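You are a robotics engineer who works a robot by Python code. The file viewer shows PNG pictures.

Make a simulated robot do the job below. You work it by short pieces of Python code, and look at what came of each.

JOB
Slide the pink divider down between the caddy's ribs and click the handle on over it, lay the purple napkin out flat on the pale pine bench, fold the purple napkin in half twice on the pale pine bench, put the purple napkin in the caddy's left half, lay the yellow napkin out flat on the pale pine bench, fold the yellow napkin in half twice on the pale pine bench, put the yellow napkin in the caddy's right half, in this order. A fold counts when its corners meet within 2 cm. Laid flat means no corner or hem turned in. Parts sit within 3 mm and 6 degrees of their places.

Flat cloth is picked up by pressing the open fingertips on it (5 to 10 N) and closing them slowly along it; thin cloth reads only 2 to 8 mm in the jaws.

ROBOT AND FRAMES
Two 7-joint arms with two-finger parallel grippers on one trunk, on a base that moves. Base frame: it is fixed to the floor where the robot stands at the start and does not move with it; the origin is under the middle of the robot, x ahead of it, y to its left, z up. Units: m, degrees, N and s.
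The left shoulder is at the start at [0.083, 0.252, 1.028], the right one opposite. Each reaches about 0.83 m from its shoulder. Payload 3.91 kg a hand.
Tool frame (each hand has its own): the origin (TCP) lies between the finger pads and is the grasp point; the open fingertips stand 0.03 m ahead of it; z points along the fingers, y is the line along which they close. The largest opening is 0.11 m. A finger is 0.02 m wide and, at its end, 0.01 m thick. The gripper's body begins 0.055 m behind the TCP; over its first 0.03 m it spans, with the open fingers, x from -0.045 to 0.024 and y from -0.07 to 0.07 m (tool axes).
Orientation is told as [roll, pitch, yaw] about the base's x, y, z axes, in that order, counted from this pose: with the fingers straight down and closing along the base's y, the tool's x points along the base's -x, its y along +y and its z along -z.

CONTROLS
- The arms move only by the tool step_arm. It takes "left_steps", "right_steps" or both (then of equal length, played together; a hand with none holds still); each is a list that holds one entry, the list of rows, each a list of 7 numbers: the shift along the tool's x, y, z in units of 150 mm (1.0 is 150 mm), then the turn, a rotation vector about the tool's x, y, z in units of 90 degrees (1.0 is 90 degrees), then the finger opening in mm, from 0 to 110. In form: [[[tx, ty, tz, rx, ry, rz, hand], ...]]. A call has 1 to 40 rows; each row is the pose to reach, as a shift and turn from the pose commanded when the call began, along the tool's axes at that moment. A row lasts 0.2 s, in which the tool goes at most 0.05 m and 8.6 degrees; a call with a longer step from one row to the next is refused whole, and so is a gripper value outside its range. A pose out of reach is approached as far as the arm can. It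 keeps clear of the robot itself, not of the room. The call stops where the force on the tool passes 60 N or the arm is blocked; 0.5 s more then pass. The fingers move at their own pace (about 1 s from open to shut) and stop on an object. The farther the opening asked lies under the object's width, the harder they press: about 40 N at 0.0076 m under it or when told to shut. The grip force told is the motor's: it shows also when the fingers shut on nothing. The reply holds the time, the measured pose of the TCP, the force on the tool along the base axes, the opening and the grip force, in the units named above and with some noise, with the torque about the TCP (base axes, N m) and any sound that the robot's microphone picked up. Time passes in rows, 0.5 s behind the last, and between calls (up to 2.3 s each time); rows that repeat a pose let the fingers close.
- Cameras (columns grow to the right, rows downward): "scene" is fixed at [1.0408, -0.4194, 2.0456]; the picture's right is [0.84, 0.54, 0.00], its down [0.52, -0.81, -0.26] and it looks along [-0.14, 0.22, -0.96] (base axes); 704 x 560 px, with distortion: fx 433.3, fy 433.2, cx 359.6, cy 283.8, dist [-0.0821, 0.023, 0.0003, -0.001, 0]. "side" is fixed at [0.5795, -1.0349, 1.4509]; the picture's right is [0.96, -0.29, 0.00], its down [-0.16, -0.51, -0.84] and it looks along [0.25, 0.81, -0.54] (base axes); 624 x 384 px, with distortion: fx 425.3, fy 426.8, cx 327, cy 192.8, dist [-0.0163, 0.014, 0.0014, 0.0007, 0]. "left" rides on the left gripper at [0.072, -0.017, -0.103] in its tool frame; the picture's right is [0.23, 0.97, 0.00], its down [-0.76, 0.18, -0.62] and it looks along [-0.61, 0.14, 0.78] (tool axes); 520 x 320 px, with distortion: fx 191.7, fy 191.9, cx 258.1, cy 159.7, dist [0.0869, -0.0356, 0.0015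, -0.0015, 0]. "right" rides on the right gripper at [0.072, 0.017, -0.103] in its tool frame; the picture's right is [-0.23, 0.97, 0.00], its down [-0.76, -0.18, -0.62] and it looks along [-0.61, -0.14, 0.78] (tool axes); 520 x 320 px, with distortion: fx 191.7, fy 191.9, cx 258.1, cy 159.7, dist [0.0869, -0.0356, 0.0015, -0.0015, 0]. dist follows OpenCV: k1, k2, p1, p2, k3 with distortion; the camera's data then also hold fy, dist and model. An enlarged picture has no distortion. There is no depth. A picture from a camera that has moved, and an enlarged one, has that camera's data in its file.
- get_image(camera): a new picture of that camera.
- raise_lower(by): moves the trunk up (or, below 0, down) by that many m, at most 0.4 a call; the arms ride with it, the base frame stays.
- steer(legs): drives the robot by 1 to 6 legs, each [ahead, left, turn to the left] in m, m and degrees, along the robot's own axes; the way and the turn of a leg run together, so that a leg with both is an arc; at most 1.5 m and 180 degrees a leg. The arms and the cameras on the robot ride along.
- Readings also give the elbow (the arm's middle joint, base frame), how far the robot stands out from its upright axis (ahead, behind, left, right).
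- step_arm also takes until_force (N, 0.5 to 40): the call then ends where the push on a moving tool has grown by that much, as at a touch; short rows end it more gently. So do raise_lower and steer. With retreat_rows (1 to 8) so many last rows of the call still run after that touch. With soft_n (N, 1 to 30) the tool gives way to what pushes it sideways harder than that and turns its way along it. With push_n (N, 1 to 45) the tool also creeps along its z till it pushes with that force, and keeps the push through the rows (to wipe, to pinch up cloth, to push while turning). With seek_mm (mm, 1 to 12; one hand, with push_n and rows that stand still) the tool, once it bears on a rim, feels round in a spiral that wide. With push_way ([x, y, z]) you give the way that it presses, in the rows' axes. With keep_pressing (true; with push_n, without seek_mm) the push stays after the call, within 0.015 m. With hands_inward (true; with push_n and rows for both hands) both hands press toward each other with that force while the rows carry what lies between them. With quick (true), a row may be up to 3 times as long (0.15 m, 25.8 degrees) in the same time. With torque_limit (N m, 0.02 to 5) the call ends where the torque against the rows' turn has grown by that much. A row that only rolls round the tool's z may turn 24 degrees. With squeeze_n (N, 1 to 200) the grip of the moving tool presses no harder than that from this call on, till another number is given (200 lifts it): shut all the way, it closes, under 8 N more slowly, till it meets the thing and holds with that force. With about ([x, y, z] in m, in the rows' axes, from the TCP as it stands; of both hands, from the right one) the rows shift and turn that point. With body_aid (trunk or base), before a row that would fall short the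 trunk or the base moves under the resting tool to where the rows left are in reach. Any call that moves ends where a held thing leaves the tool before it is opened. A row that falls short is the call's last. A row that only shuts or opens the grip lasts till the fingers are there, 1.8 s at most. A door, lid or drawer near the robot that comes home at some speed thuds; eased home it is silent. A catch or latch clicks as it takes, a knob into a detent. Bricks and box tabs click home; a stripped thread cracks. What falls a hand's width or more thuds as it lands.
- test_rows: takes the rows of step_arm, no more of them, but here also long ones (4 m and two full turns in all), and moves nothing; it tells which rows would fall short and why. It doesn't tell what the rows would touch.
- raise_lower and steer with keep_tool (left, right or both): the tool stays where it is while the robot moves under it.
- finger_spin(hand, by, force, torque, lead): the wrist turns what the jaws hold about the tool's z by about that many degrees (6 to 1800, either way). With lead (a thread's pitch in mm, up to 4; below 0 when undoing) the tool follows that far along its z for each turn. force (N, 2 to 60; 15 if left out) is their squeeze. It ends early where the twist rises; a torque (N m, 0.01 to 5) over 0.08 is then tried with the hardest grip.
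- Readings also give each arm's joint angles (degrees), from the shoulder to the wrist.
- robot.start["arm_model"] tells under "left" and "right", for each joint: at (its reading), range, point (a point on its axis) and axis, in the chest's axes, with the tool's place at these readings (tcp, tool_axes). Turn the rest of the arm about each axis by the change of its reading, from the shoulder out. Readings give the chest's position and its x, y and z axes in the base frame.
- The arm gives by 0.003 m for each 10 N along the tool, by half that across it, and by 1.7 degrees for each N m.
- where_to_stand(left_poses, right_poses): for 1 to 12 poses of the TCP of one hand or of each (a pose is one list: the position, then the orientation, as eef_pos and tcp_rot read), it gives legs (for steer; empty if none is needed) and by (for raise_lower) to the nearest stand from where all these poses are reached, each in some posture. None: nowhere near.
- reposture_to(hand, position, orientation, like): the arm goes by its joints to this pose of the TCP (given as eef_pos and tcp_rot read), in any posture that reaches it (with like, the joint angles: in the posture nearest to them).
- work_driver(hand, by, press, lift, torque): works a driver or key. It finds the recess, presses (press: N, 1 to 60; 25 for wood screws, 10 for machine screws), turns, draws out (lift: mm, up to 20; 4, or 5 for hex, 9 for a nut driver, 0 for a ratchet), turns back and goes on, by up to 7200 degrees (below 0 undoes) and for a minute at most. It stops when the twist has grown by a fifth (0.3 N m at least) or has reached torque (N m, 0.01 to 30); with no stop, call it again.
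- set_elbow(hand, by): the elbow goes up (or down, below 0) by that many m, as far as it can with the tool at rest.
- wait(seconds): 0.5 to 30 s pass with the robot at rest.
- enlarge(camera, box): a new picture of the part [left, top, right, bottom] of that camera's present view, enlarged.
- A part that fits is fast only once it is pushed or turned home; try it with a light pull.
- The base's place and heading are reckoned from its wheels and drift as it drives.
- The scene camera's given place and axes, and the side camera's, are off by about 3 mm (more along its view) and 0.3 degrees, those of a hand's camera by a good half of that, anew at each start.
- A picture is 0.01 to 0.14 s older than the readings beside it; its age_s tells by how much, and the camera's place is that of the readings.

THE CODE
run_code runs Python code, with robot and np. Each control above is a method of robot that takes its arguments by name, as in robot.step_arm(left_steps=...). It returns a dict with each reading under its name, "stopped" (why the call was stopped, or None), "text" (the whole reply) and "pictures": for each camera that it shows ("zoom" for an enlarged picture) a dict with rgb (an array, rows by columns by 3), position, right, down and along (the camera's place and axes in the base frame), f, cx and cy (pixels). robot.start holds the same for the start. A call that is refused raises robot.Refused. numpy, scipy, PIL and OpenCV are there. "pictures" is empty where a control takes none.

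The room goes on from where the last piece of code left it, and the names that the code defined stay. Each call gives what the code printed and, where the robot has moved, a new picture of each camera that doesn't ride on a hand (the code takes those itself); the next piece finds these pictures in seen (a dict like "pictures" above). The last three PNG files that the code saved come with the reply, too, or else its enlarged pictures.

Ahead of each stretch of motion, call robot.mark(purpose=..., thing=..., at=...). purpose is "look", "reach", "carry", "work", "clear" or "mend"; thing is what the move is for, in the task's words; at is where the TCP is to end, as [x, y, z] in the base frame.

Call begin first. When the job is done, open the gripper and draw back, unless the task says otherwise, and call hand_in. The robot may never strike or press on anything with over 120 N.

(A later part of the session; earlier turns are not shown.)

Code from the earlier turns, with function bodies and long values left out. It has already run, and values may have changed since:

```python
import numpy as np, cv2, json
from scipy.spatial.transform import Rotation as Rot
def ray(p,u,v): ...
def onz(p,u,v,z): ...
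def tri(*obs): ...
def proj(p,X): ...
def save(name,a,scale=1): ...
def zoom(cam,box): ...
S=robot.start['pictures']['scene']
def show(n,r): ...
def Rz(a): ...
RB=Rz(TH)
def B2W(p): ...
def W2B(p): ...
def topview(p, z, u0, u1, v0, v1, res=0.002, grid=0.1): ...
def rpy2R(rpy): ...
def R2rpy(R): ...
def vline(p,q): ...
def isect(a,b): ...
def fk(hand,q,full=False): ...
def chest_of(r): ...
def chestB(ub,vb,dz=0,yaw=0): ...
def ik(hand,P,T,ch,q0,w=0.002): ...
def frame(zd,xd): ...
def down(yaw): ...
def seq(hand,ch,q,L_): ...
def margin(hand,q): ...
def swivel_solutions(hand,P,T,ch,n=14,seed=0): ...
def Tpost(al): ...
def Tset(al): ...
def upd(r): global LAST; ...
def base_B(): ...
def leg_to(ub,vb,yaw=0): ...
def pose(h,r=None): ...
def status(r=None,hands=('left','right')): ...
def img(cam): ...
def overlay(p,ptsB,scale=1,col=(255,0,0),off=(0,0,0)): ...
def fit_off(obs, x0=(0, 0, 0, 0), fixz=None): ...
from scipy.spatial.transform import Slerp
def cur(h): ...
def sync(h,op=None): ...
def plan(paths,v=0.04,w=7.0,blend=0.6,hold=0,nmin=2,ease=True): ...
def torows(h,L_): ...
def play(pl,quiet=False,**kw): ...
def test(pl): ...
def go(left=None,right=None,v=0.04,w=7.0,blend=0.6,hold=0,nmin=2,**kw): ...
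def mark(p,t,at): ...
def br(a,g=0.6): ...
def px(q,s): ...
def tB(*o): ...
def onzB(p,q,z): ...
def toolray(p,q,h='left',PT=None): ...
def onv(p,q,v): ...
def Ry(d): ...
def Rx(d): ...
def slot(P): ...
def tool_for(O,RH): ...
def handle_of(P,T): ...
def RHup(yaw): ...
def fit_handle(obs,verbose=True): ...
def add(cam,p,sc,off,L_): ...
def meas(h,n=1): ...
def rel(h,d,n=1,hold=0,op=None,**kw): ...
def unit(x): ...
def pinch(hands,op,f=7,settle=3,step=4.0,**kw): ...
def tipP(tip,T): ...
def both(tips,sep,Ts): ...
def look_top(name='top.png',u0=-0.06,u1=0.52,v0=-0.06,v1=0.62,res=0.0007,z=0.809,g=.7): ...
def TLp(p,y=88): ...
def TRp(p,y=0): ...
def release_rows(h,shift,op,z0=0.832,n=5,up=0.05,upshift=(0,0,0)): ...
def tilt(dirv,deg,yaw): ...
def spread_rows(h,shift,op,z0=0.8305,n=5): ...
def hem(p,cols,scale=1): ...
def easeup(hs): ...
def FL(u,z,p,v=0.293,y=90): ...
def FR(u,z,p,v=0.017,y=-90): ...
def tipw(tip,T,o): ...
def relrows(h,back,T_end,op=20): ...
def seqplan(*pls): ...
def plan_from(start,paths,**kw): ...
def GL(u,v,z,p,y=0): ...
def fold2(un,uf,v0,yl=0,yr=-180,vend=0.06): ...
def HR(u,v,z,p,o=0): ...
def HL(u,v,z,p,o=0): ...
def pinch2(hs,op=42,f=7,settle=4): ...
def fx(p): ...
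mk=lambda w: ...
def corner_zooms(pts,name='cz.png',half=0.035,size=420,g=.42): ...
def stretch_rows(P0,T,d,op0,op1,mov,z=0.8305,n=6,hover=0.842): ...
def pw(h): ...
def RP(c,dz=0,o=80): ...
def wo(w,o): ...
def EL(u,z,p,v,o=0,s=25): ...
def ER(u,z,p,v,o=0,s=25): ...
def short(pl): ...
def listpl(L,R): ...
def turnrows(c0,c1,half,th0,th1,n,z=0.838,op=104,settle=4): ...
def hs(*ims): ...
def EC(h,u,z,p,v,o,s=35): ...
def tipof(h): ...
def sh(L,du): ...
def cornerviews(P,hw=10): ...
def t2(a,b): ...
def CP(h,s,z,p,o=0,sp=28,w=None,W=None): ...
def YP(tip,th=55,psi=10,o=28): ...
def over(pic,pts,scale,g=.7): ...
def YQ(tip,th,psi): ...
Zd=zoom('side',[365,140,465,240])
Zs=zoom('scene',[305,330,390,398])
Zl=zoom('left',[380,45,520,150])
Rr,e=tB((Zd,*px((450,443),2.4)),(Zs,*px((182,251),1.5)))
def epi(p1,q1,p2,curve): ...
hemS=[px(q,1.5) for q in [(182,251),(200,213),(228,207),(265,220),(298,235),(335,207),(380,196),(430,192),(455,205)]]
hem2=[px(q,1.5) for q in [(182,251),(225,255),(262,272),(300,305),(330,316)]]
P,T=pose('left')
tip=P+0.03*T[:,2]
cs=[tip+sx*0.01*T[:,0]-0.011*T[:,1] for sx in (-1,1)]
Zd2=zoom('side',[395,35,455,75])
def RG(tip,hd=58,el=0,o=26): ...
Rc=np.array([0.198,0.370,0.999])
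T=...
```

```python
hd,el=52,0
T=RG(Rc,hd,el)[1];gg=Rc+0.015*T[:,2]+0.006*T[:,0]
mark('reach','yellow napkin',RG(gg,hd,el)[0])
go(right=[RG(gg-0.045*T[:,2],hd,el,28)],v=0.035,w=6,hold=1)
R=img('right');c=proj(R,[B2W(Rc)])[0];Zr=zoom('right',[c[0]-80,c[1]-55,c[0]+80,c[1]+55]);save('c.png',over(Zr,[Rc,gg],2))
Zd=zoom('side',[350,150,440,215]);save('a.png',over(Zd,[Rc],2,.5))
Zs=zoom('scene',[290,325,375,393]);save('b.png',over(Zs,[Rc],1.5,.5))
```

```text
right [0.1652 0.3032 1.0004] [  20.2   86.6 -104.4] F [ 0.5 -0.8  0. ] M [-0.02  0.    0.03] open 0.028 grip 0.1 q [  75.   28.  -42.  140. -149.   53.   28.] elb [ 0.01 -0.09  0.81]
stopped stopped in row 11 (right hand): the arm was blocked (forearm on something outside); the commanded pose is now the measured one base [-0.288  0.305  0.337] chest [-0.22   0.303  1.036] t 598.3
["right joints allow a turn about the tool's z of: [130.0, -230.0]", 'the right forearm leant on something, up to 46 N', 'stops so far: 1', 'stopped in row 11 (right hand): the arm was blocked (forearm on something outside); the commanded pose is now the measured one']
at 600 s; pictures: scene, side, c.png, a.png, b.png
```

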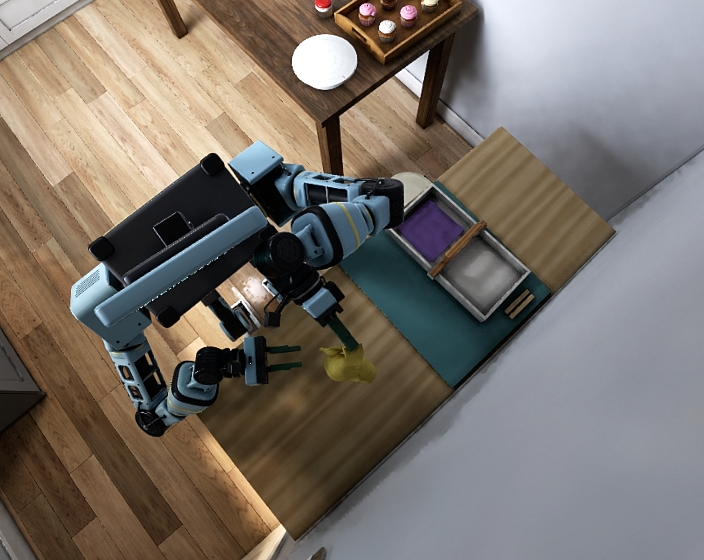

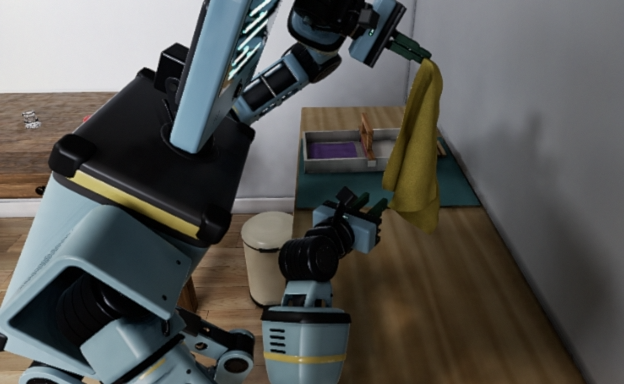

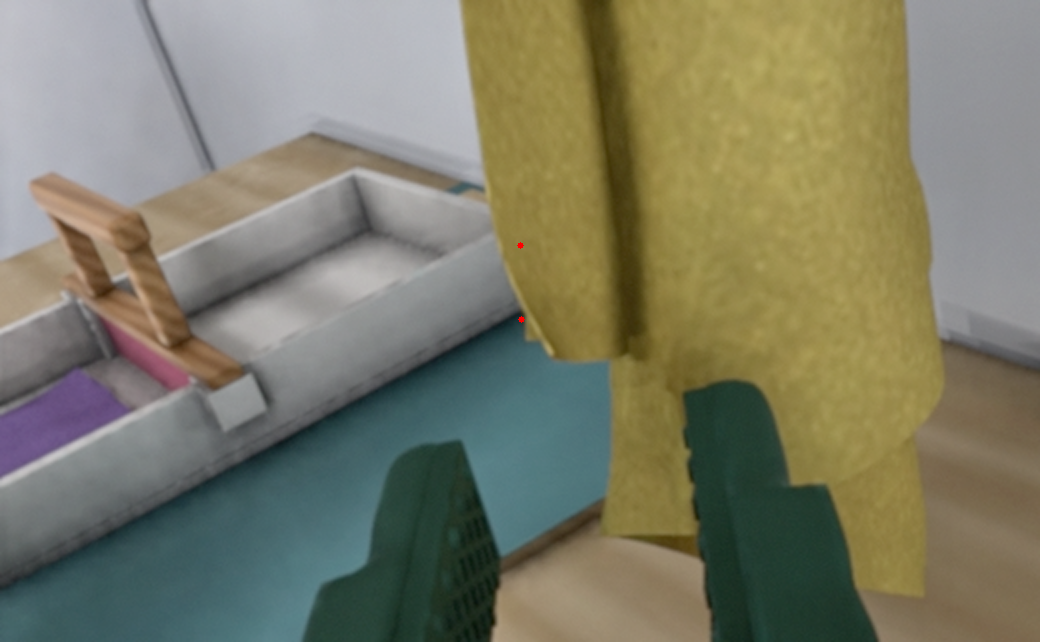

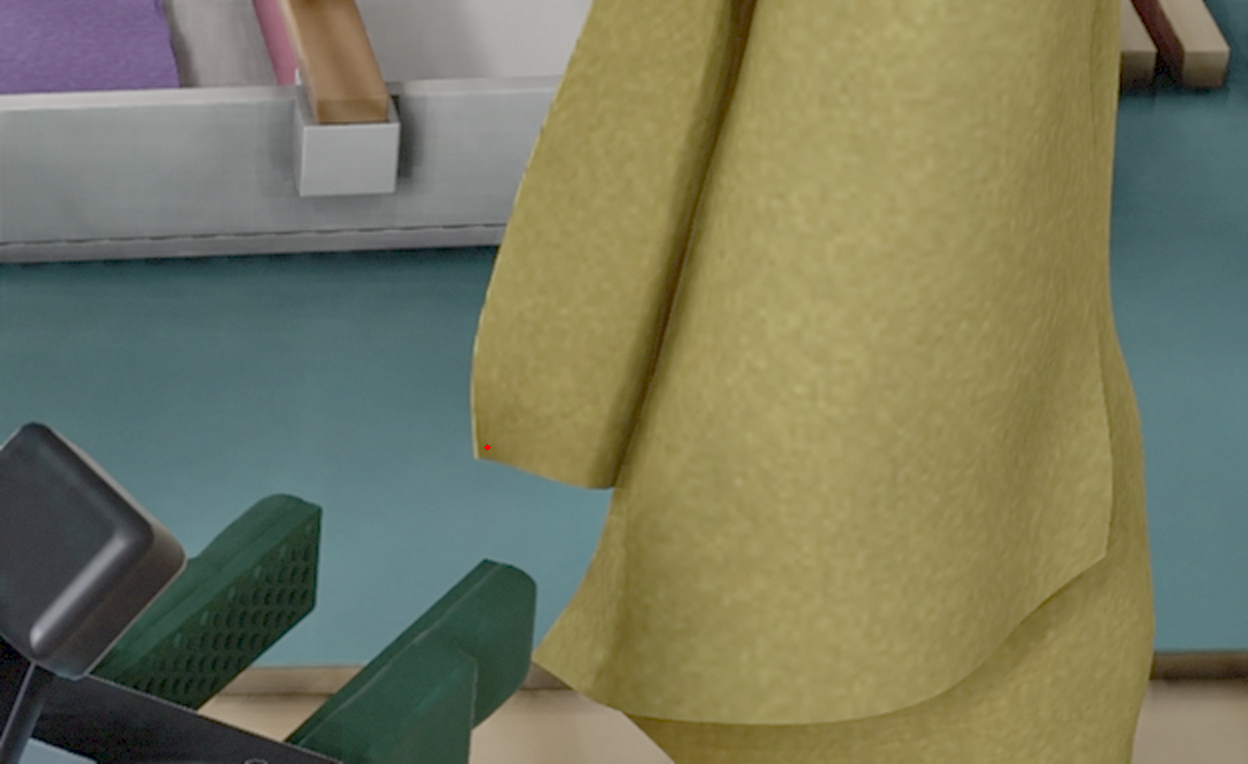

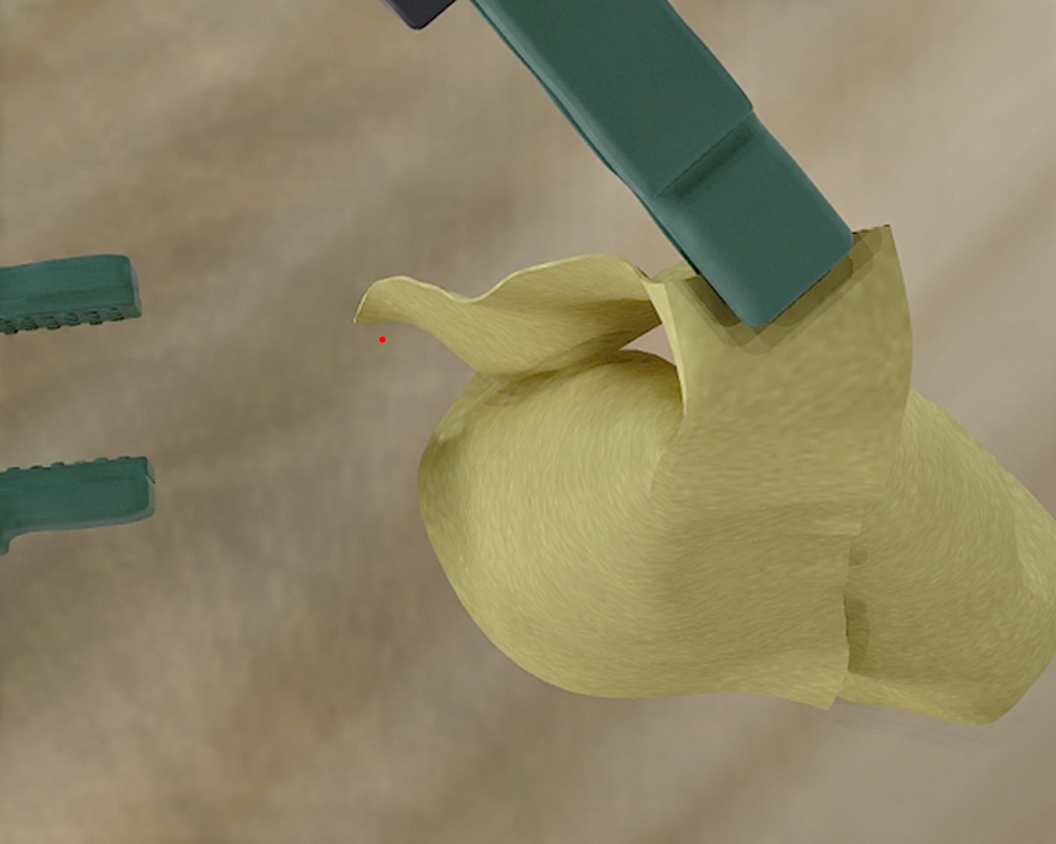

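```python
sync('right')
mark('mend','right elbow clear of the bench',cur('right')[0])
r=upd(robot.set_elbow(hand='right',by=0.17));status();print([l for l in r['text'].split('\n') if not l.startswith(('left_','right_','clock','chest','robot x','stands','trunk'))])
sync('right')
R=img('right');c=proj(R,[B2W(Rc)])[0];Zr=zoom('right',[c[0]-80,c[1]-55,c[0]+80,c[1]+55]);save('c.png',over(Zr,[Rc,gg],2))
Zd=zoom('side',[350,150,440,215]);save('a.png',over(Zd,[Rc],2,.5))
Zs=zoom('scene',[290,325,375,393]);save('b.png',over(Zs,[Rc],1.5,.5))
```

```text
left [0.2447 0.4223 1.2499] [-62.1   0.2  90. ] F [-0.5  0.8 -0.3] M [ 0.05 -0.01 -0.04] open 0.0016 grip 38.8 q [ 150.   26.  -61.  104. -120.  106.  -25.] elb [0.07 0.68 1.17]
right [0.165  0.303  1.0002] [  20.    86.8 -104.7] F [-0.   0.4  0.6] M [ 0.03 -0.03  0.02] open 0.028 grip 0.2 q [  98.   42.  -66.  140. -163.   43.   58.] elb [ 0.04 -0.15  0.92]
stopped None base [-0.289  0.305  0.337] chest [-0.22   0.303  1.036] t 601.0
['right hand out of reach, approached as far as the arm can: row 1', 'stops so far: 1']
at 601 s; pictures: scene, side, c.png, a.png, b.png
```

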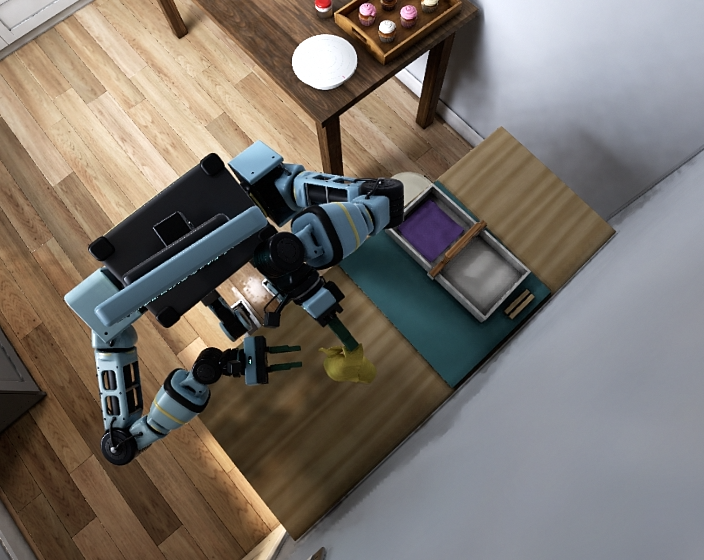

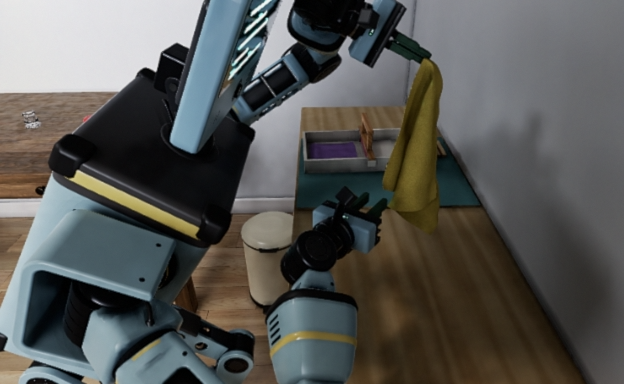

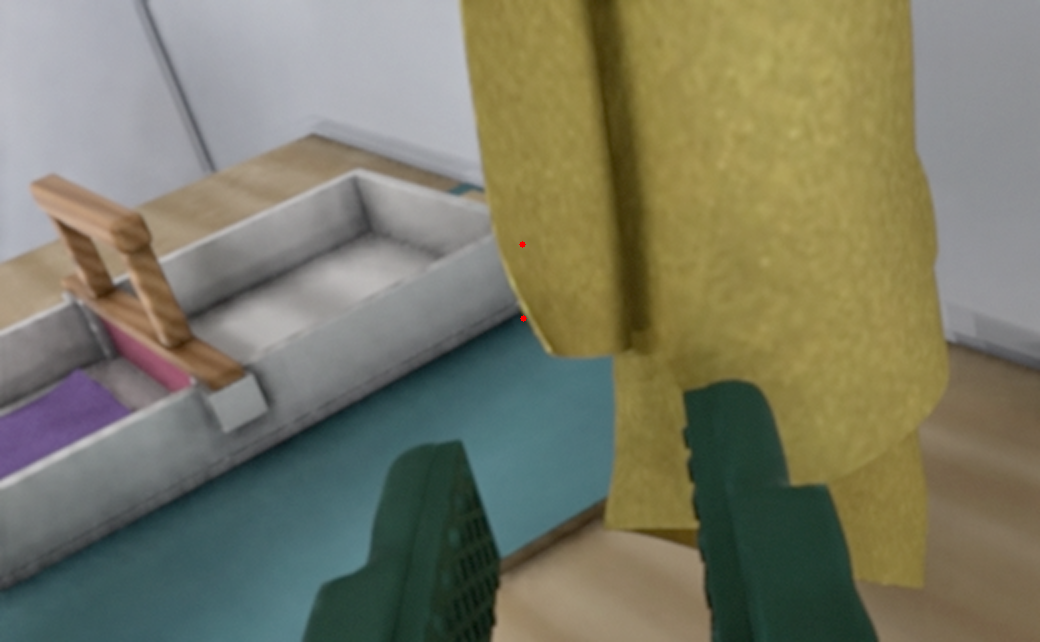

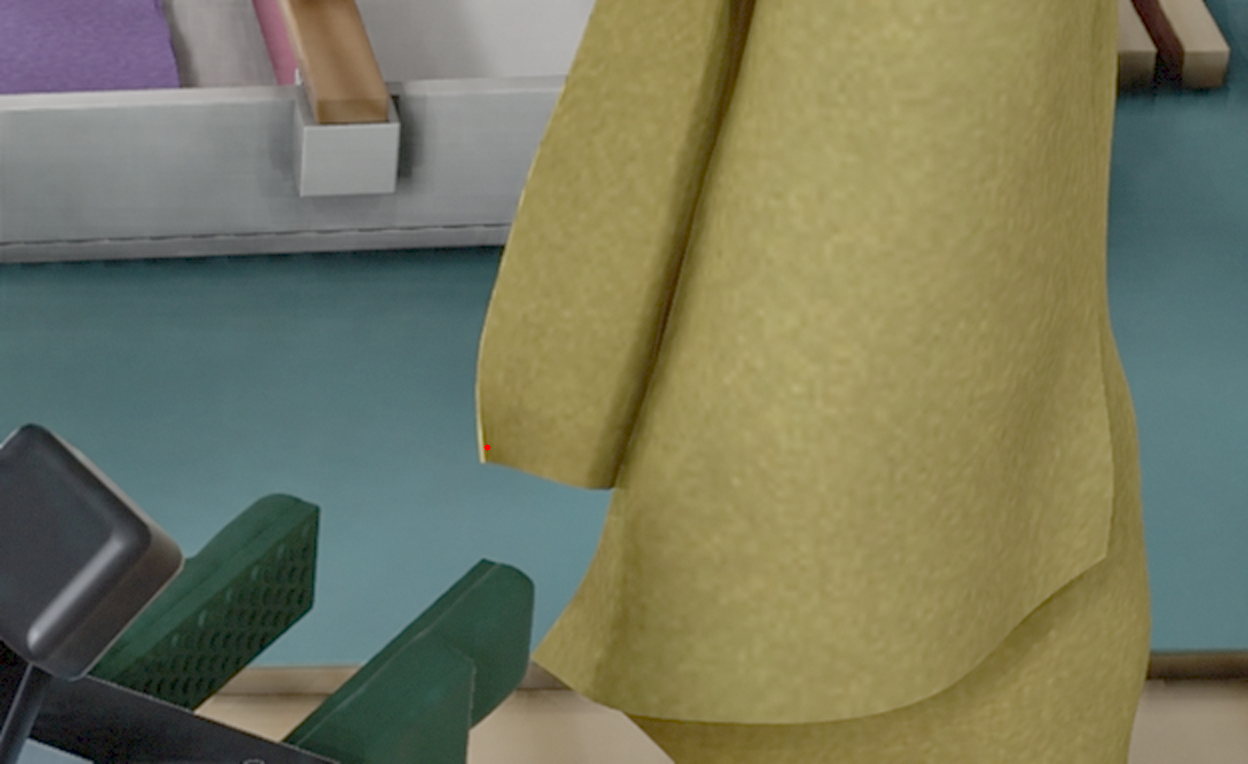

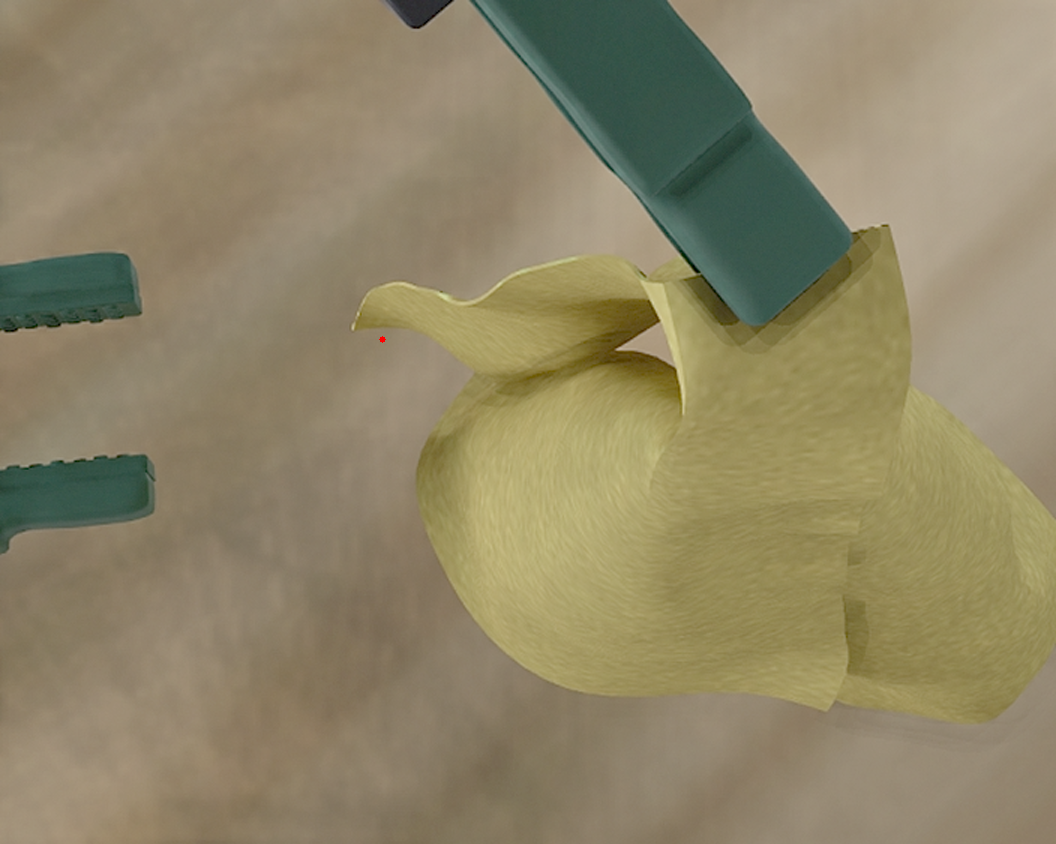

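```python
P,T=pose('right')
a=(Zr,*px((552,355),2));b=(Zd,*px((483,462),2));c=(Zs,*px((352,330),1.5))
for n,o in (('r+d',(a,b)),('r+s',(a,c)),('d+s',(b,c))):
    X,e=tB(*o);print(n,X,e,np.round(T.T@(X-P),4))
# right finger's top inner tip corner in both fixed cams
Xf,e=tB((Zd,*px((486,560),2)),(Zs,*px((143,456),1.5)));print('finger',Xf,e,T.T@(Xf-P))
Xf2,e=tB((Zd,*px((319,506),2)),(Zs,*px((137,300),1.5)));print('finger2',Xf2,e,T.T@(Xf2-P))
print(np.round(T,3));print(robot.start['arm_model']['right'])
```

```text
r+d [0.1972 0.3641 0.9968] [2.5, 2.5] [ 0.0004 -0.0083  0.0686]
r+s [0.1951 0.3651 0.9948] [3.4, 3.4] [-0.0016 -0.0107  0.0684]
d+s [0.1948 0.3664 0.9989] [2.1, 2.1] [ 0.0026 -0.0116  0.069 ]
finger [0.1882 0.3207 1.0091] [2.4, 2.4] [0.0101 0.0092 0.0273]
finger2 [0.1638 0.339  1.0079] [1.8, 1.8] [ 0.0096 -0.0214  0.0284]
[[ 0.014  0.823  0.568]
 [ 0.054 -0.568  0.821]
 [ 0.998  0.019 -0.052]]
{'at': [147.1, 31.4, -61.33, 114.67, -51.85, 115.16, -82.72], 'range': [[-66.0, 170.0], [-23.0, 147.0], [-147.0, 147.0], [2.0, 144.0], [-164.0, 164.0], [-115.0, 115.0], [-172.0, 172.0]], 'point': [[0.02, -0.182, 0.0], [0.02, -0.252, 0.0], [0.0663, -0.304, 0.0715], [0.1697, -0.4029, 0.2578], [0.1475, -0.3195, 0.3136], [0.0778, -0.1319, 0.3735], [0.1088, -0.1319, 0.328]], 'axis': [[0.0, -1.0, 0.0], [0.8396, 0.0, -0.5432], [0.4636, -0.521, 0.7166], [-0.8724, -0.4095, 0.2667], [-0.334, 0.898, 0.2865], [-0.8196, -0.1265, -0.5589], [0.5634, -0.0003, -0.8262]], 'slides': [False, False, False, False, False, False, False], 'tcp': [0.1848, -0.1319, 0.2165], 'tool_axes': [[-0.8262, 0.0002, -0.5634], [0.0004, 1.0, -0.0001], [0.5634, -0.0003, -0.8262]]}
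at 601 s; pictures: none, as the robot has not moved
```

```python
Rc=P+T@np.array([0.001,-0.0085,0.0695]);print(Rc)
hd,el=55,-15
T2=RG(Rc,hd,el)[1];gg=Rc+0.0155*T2[:,2]+0.0085*T2[:,0]
pl=plan({'right':[RG(gg-0.025*T2[:,2],hd,el+3,28),RG(gg,hd,el,24)]},v=0.014,w=4)
print(len(pl['right']),short(pl))
mark('reach','yellow napkin',RG(gg,hd,el)[0])
play(pl)
R=img('right');c=proj(R,[B2W(Rc)])[0];Zr=zoom('right',[c[0]-80,c[1]-55,c[0]+80,c[1]+55]);save('c.png',over(Zr,[Rc,gg],2))
Zd=zoom('side',[350,150,440,215]);save('a.png',over(Zd,[Rc],2,.5))
Zs=zoom('scene',[290,325,375,393]);save('b.png',over(Zs,[Rc],1.5,.5))
```

```text
[0.1976 0.365  0.9974]
7 OK
right [0.1898 0.3553 1.0083] [   0.6   74.8 -124.4] F [-0.6  0.2  0.1] M [-0.02 -0.01 -0.02] open 0.0239 grip 0.0 q [ 110.   30.  -68.  130. -145.   54.   52.] elb [ 0.09 -0.09  0.96]
stopped None base [-0.288  0.305  0.337] chest [-0.22   0.303  1.036] t 602.7
["right joints allow a turn about the tool's z of: [180.0, -270.0]", 'stops so far: 1']
at 603 s; pictures: scene, side, c.png, a.png, b.png
```

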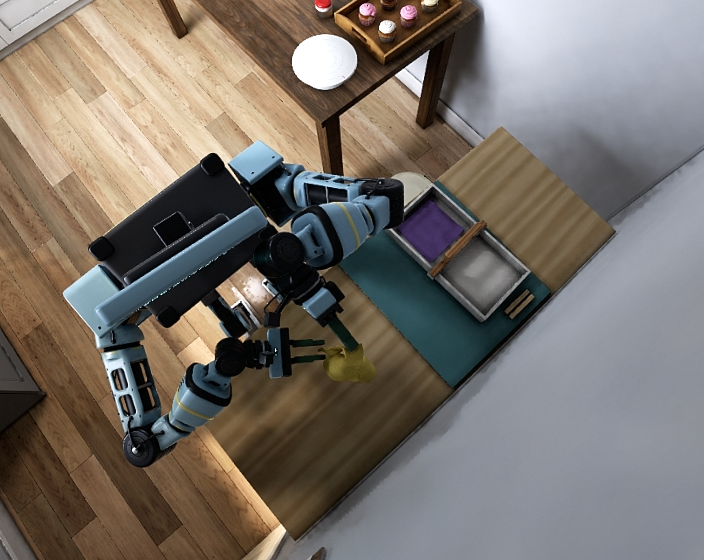

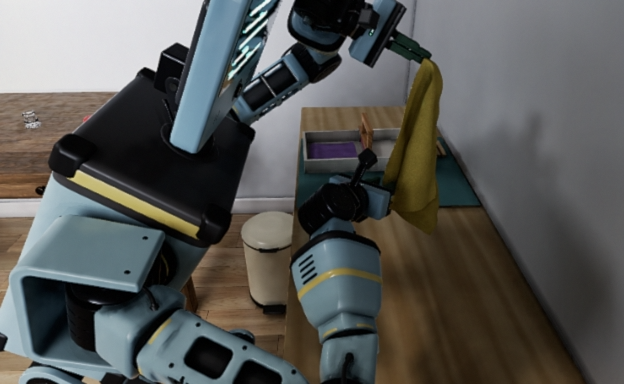

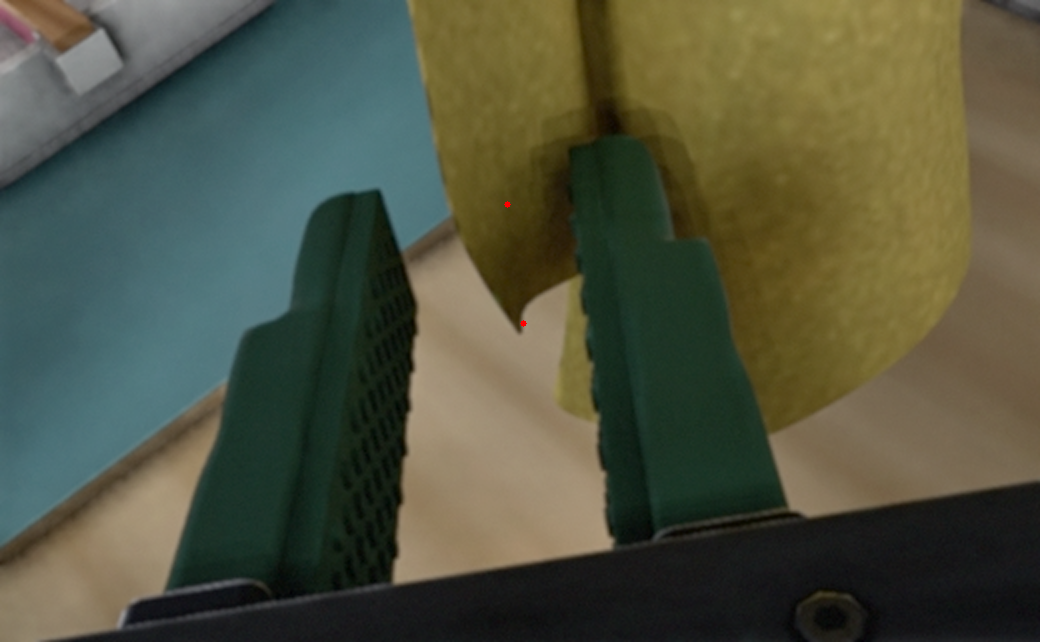

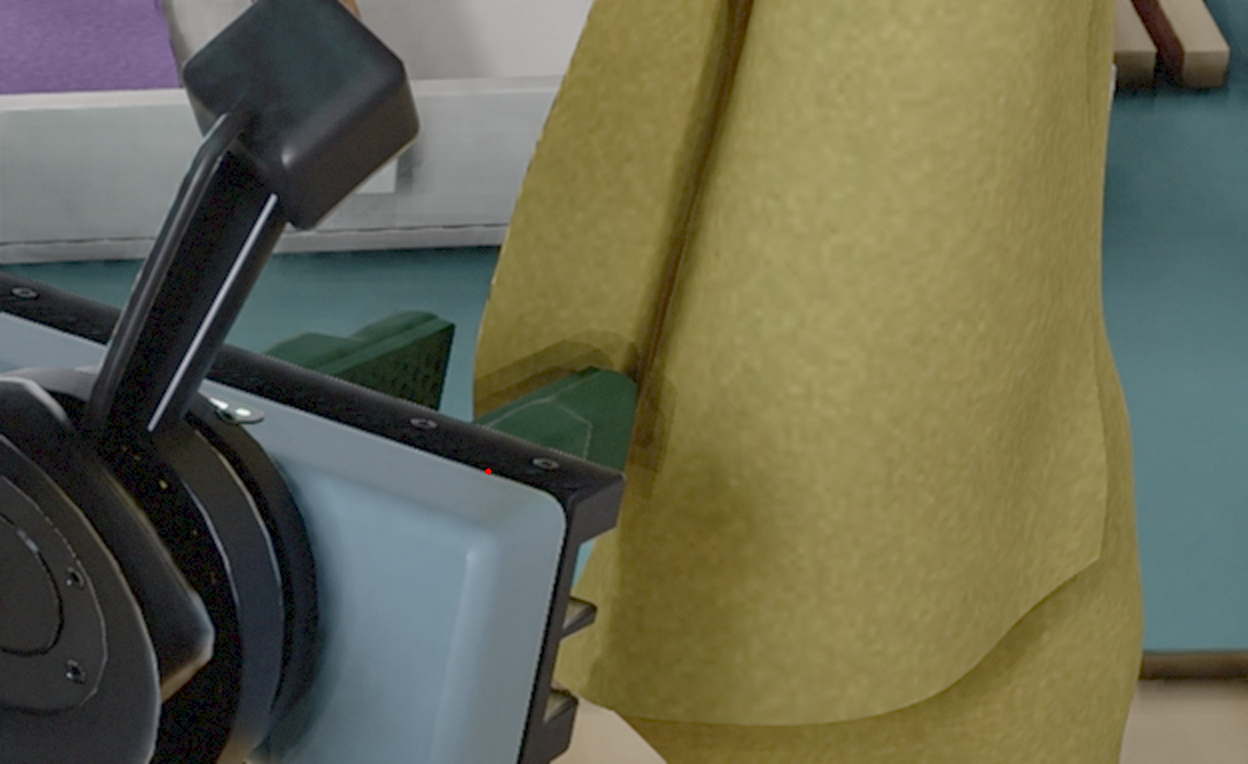

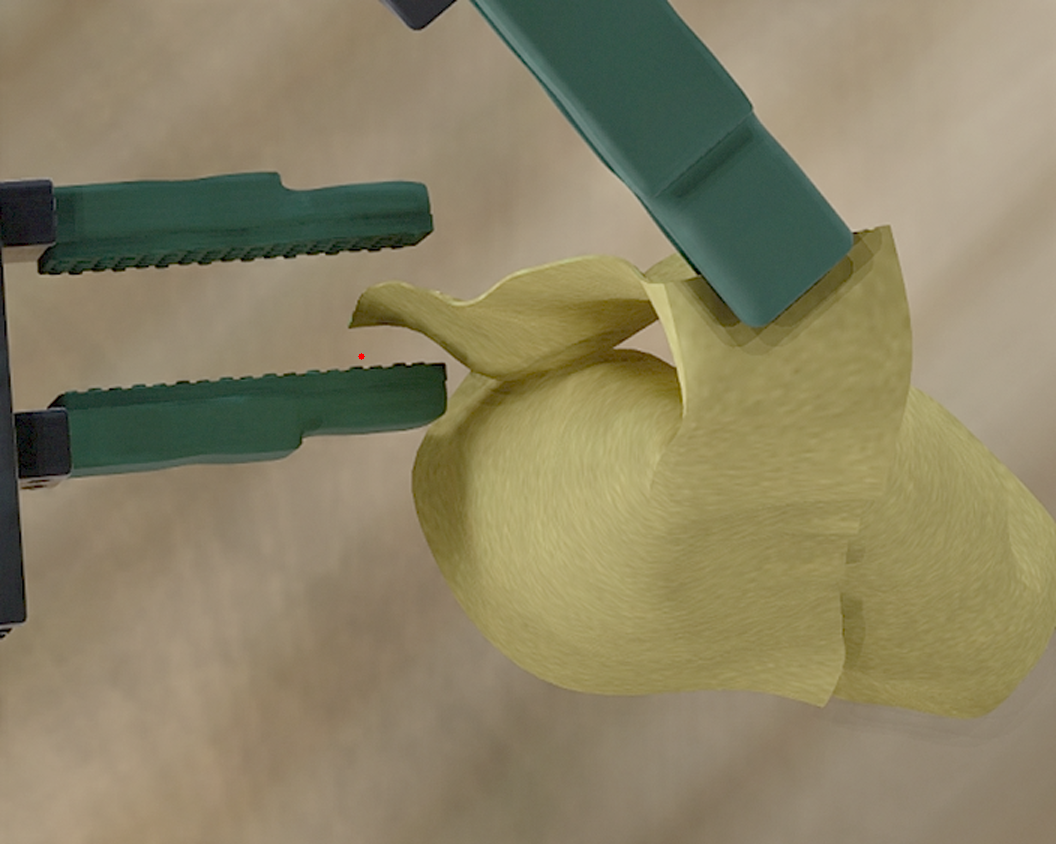

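```python
play({'right':[RG(gg,hd,el,o) for o in (16,8,0,0,0)]})
T0=cur('right')[1];T1=FR(0,0,-38)[1];sl=Slerp([0,1],Rot.from_matrix([T0,T1]))
Lw=[FL(0.278,1.235,-58,0.424),FL(0.30,1.215,-50,0.428),FL(0.33,1.155,-38,0.428),FL(0.345,1.118,-30,0.428)]
Rw=[tipw([0.235,0.285,1.045],sl(0.35).as_matrix(),0),tipw([0.278,0.208,1.118],sl(0.72).as_matrix(),0),FR(0.325,1.135,-38,0.182),FR(0.345,1.118,-30,0.178)]
pl=plan({'left':Lw,'right':Rw},v=0.022,w=5,hold=2)
def gaps(pl): return np.round([np.linalg.norm(a[0]+0.024*a[1][:,2]-b[0]-0.024*b[1][:,2]) for a,b in zip(pl['left'],pl['right'])],3)
print(gaps(pl));print(short(pl))
R=img('right');c=proj(R,[B2W(Rc)])[0];Zr=zoom('right',[c[0]-80,c[1]-55,c[0]+80,c[1]+55]);save('c.png',br(Zr['rgb'],.6),2)
```

```text
right [0.1897 0.3554 1.0083] [   0.6   74.8 -124.4] F [ 1.   0.1 -0.2] M [-0.03 -0.01 -0.01] open 0.0017 grip 25.0 q [ 110.   30.  -68.  130. -145.   54.   52.] elb [ 0.09 -0.09  0.96]
stopped None base [-0.288  0.305  0.337] chest [-0.22   0.303  1.036] t 604.5
["right joints allow a turn about the tool's z of: [180.0, -270.0]", 'stops so far: 1']
[0.245 0.242 0.239 0.238 0.238 0.239 0.238 0.236 0.234 0.234 0.236 0.239 0.241 0.241 0.241 0.243 0.246 0.248 0.249 0.25  0.25  0.25 ]
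OK
at 605 s; pictures: scene, side, c.png
```

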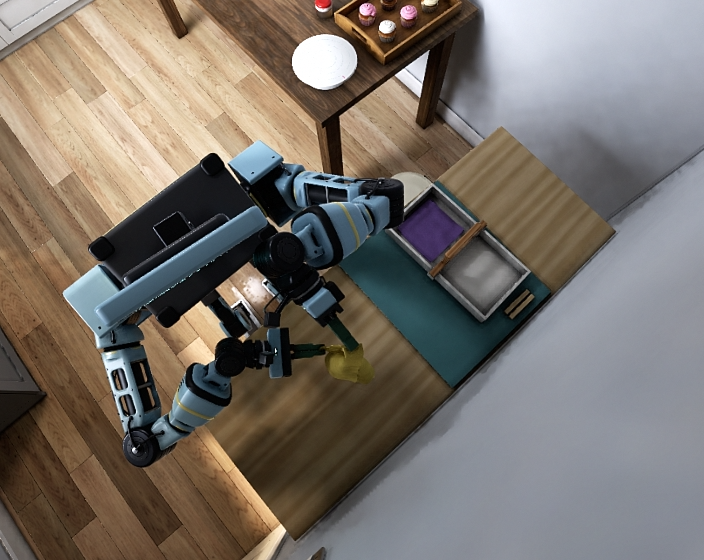

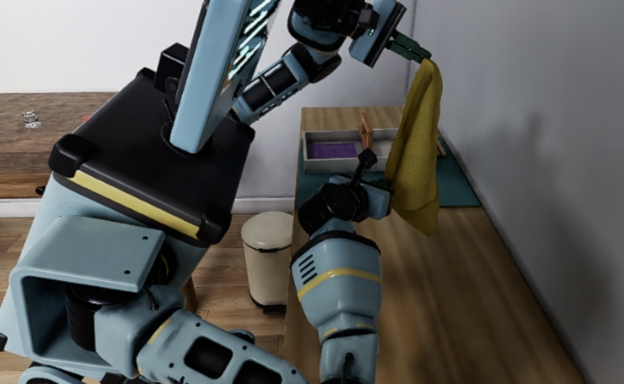

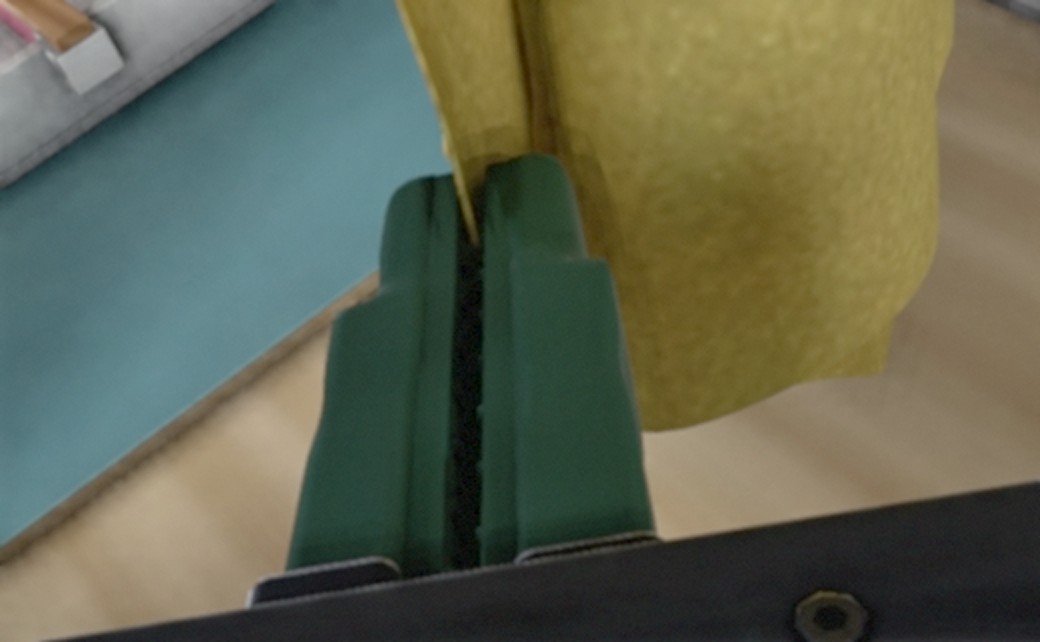

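```python
mark('carry','yellow napkin',Lw[-1][0])
play(pl)
sd=img('side');c=proj(sd,[B2W([0.345,0.3,0.97])])[0];Zd=zoom('side',[c[0]-120,c[1]-85,c[0]+120,c[1]+85]);save('a.png',br(Zd['rgb'],.5),2)
L=img('left');R=img('right');save('c.png',hs(L['rgb'],R['rgb']),1.5)
c=proj(S,[B2W([0.345,0.3,1.05])])[0];Zs=zoom('scene',[c[0]-100,c[1]-80,c[0]+100,c[1]+80]);save('b.png',br(Zs['rgb'],.5),1.5)
```

```text
left [0.3322 0.4298 1.1449] [-30.2   0.   90.2] F [-0.5  0.3  0.4] M [-0.03  0.   -0.02] open 0.0015 grip 38.4 q [ 146.   21.  -71.   77. -102.  103.  -37.] elb [0.09 0.65 1.15]
right [0.3304 0.1795 1.1437] [ 30.1  -0.1 -90.1] F [-0.4  0.2 -0.2] M [-0.02  0.02 -0.01] open 0.0017 grip 25.3 q [151.  23. -80.  78. -95.  98. -36.] elb [ 0.08 -0.05  1.17]
stopped None base [-0.289  0.305  0.337] chest [-0.219  0.303  1.037] t 609.0
["left joints allow a turn about the tool's z of: [130.0, -210.0]", "right joints allow a turn about the tool's z of: [210.0, -130.0]", 'stops so far: 1']
at 611 s; pictures: scene, side, a.png, c.png, b.png
```

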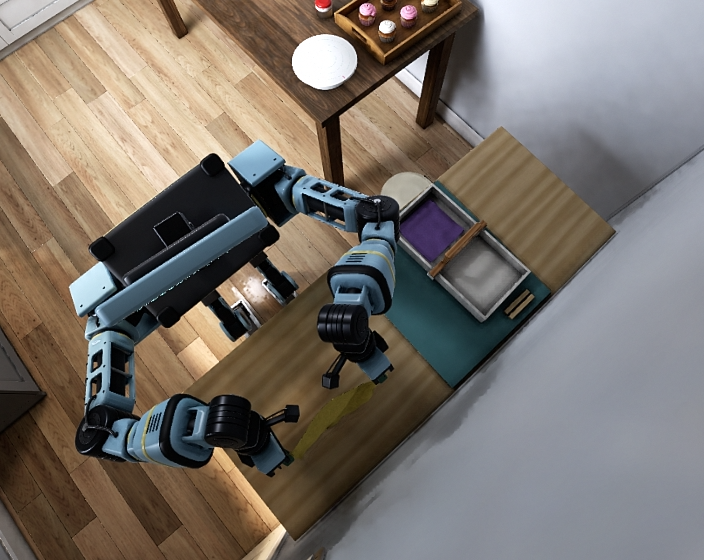

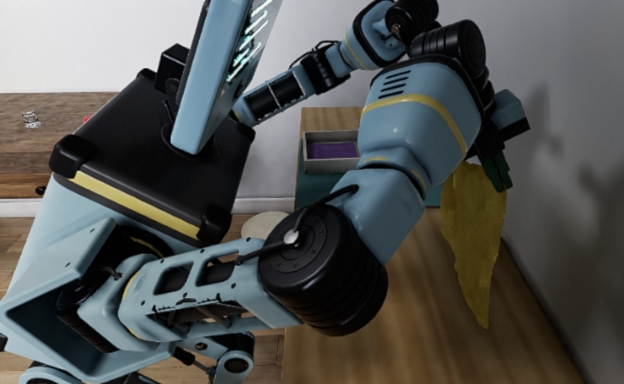

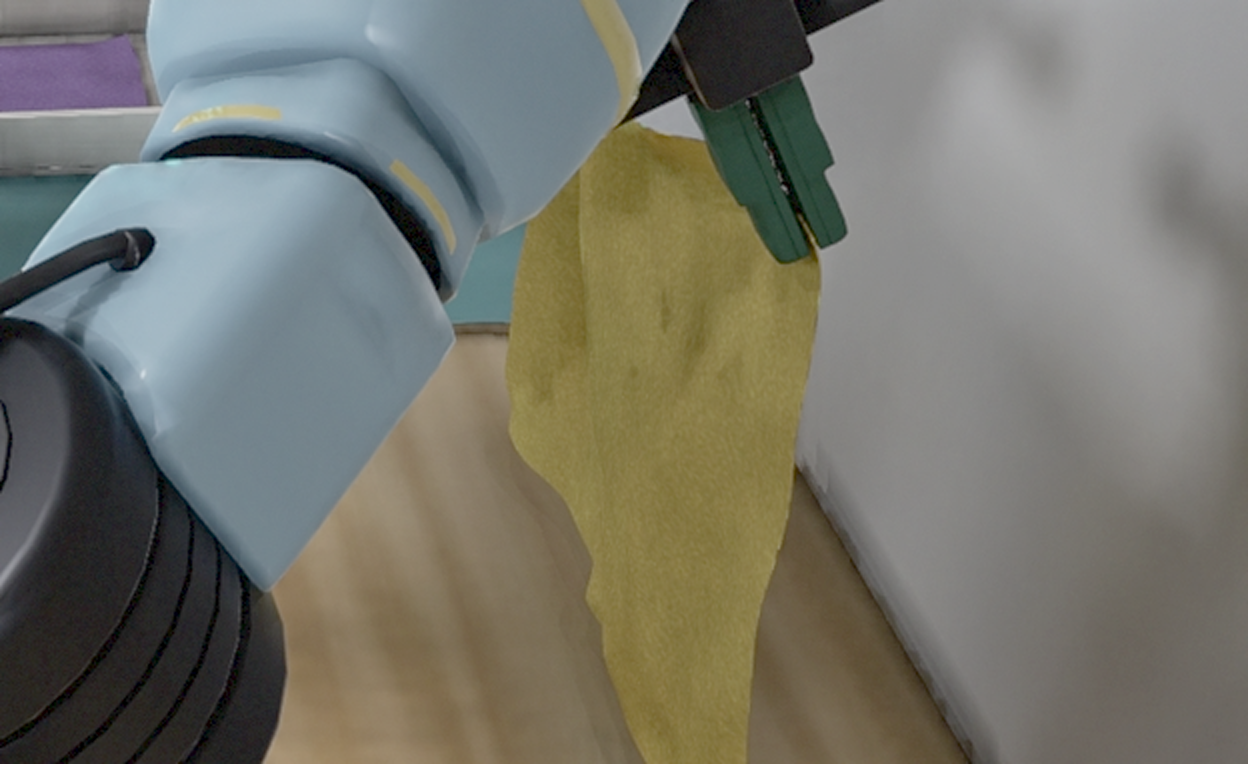

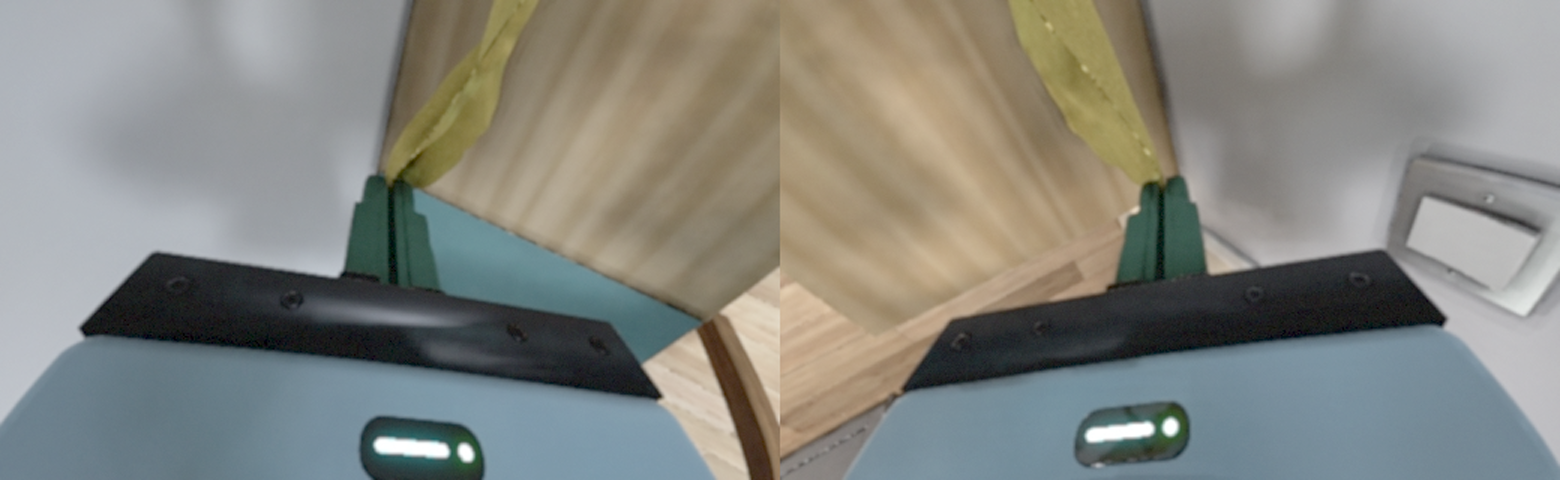

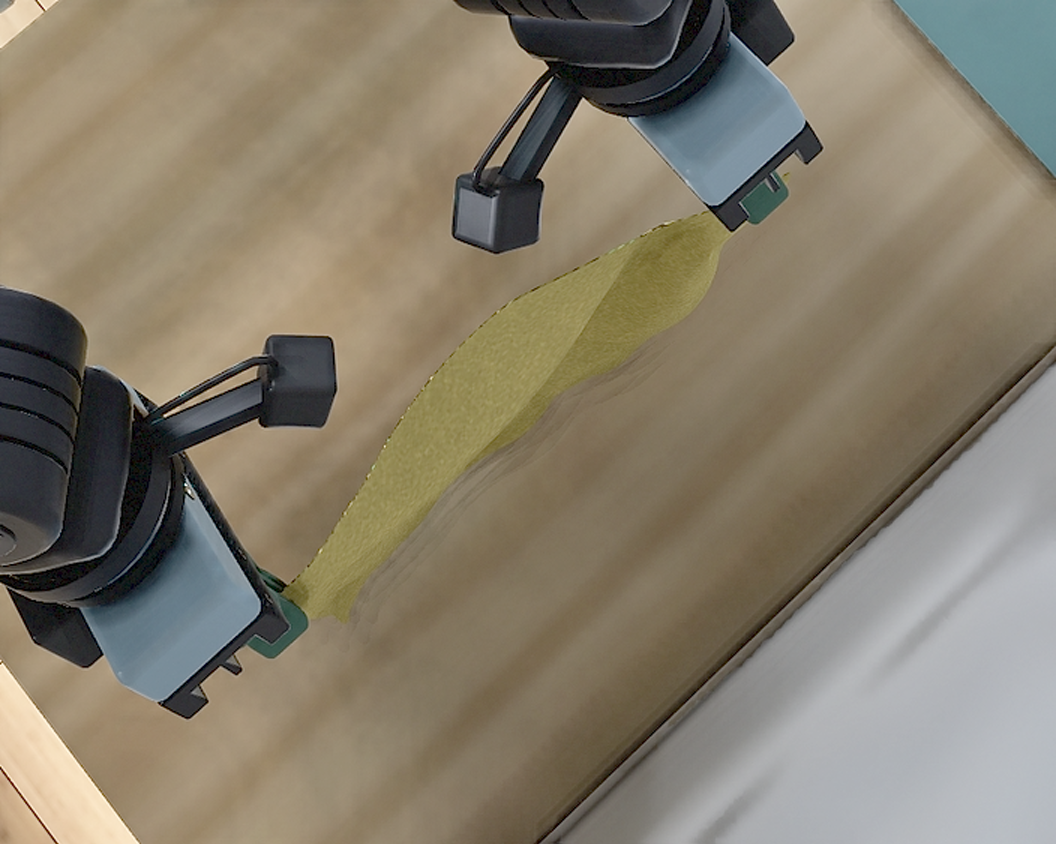

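```python
def laypath(ue,pe,vl=0.431,vr=0.1745,o=0):
    d=ue-0.045
    pts=[(0.348+d,1.097,-30),(0.312+d,1.045,-27),(0.20+d,0.935,-22),(0.115+d,0.855,(pe-22)/2),(0.065+d,0.821,pe),(ue,0.811,pe)]
    return {'left':[FL(u,z,p,vl) for u,z,p in pts],'right':[FR(u,z,p,vr) for u,z,p in pts]}
for ue,pe in ((0.06,-8),(0.075,-10),(0.075,-15),(0.09,-15),(0.09,-20),(0.10,-20)):
    pl=plan(laypath(ue,pe),v=0.02,w=5);print(ue,pe,len(pl['left']),short(pl))
for uf in (0.33,0.35,0.37):
    for vc in (0.30,0.33):
        for y in (0,):
            w=robot.where_to_stand(left_poses=[list(B2W([uf,vc,0.83]))+list(R2rpy(RB@down(0)))],right_poses=[list(B2W([uf-0.268,vc,0.83]))+list(R2rpy(RB@down(0)))])
            print(uf,vc,w.get('legs'),w.get('by'))
```

```text
0.06 -8 24 OK
0.075 -10 25 OK
0.075 -15 25 right hand: row 25 (row 25: joint 4 at its end ; short by 0.005 m and 0.0 degrees
0.09 -15 26 OK
0.09 -20 26 left hand: row 26 (row 26: joint 4 at its end ; short by 0.004 m and 0.0 degrees | right hand: row 25, 26 (row 25: joint 4 at its end ; short by 0.004 m and 0.0 degrees
0.1 -20 26 OK
0.33 0.3 [[0.075, -0.075, 0.0]] 0.0
0.33 0.33 [[0.075, 0.0, 0.0]] 0.0
0.35 0.3 [[0.075, -0.075, 0.0]] 0.0
0.35 0.33 [[0.075, -0.075, 0.0]] 0.0
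0.37 0.3 [[0.075, 0.0, 0.0], [0.0, 0.0, -15.0]] 0.0
0.37 0.33 [[0.075, -0.075, 0.0]] 0.0
at 611 s; pictures: scene, side
```

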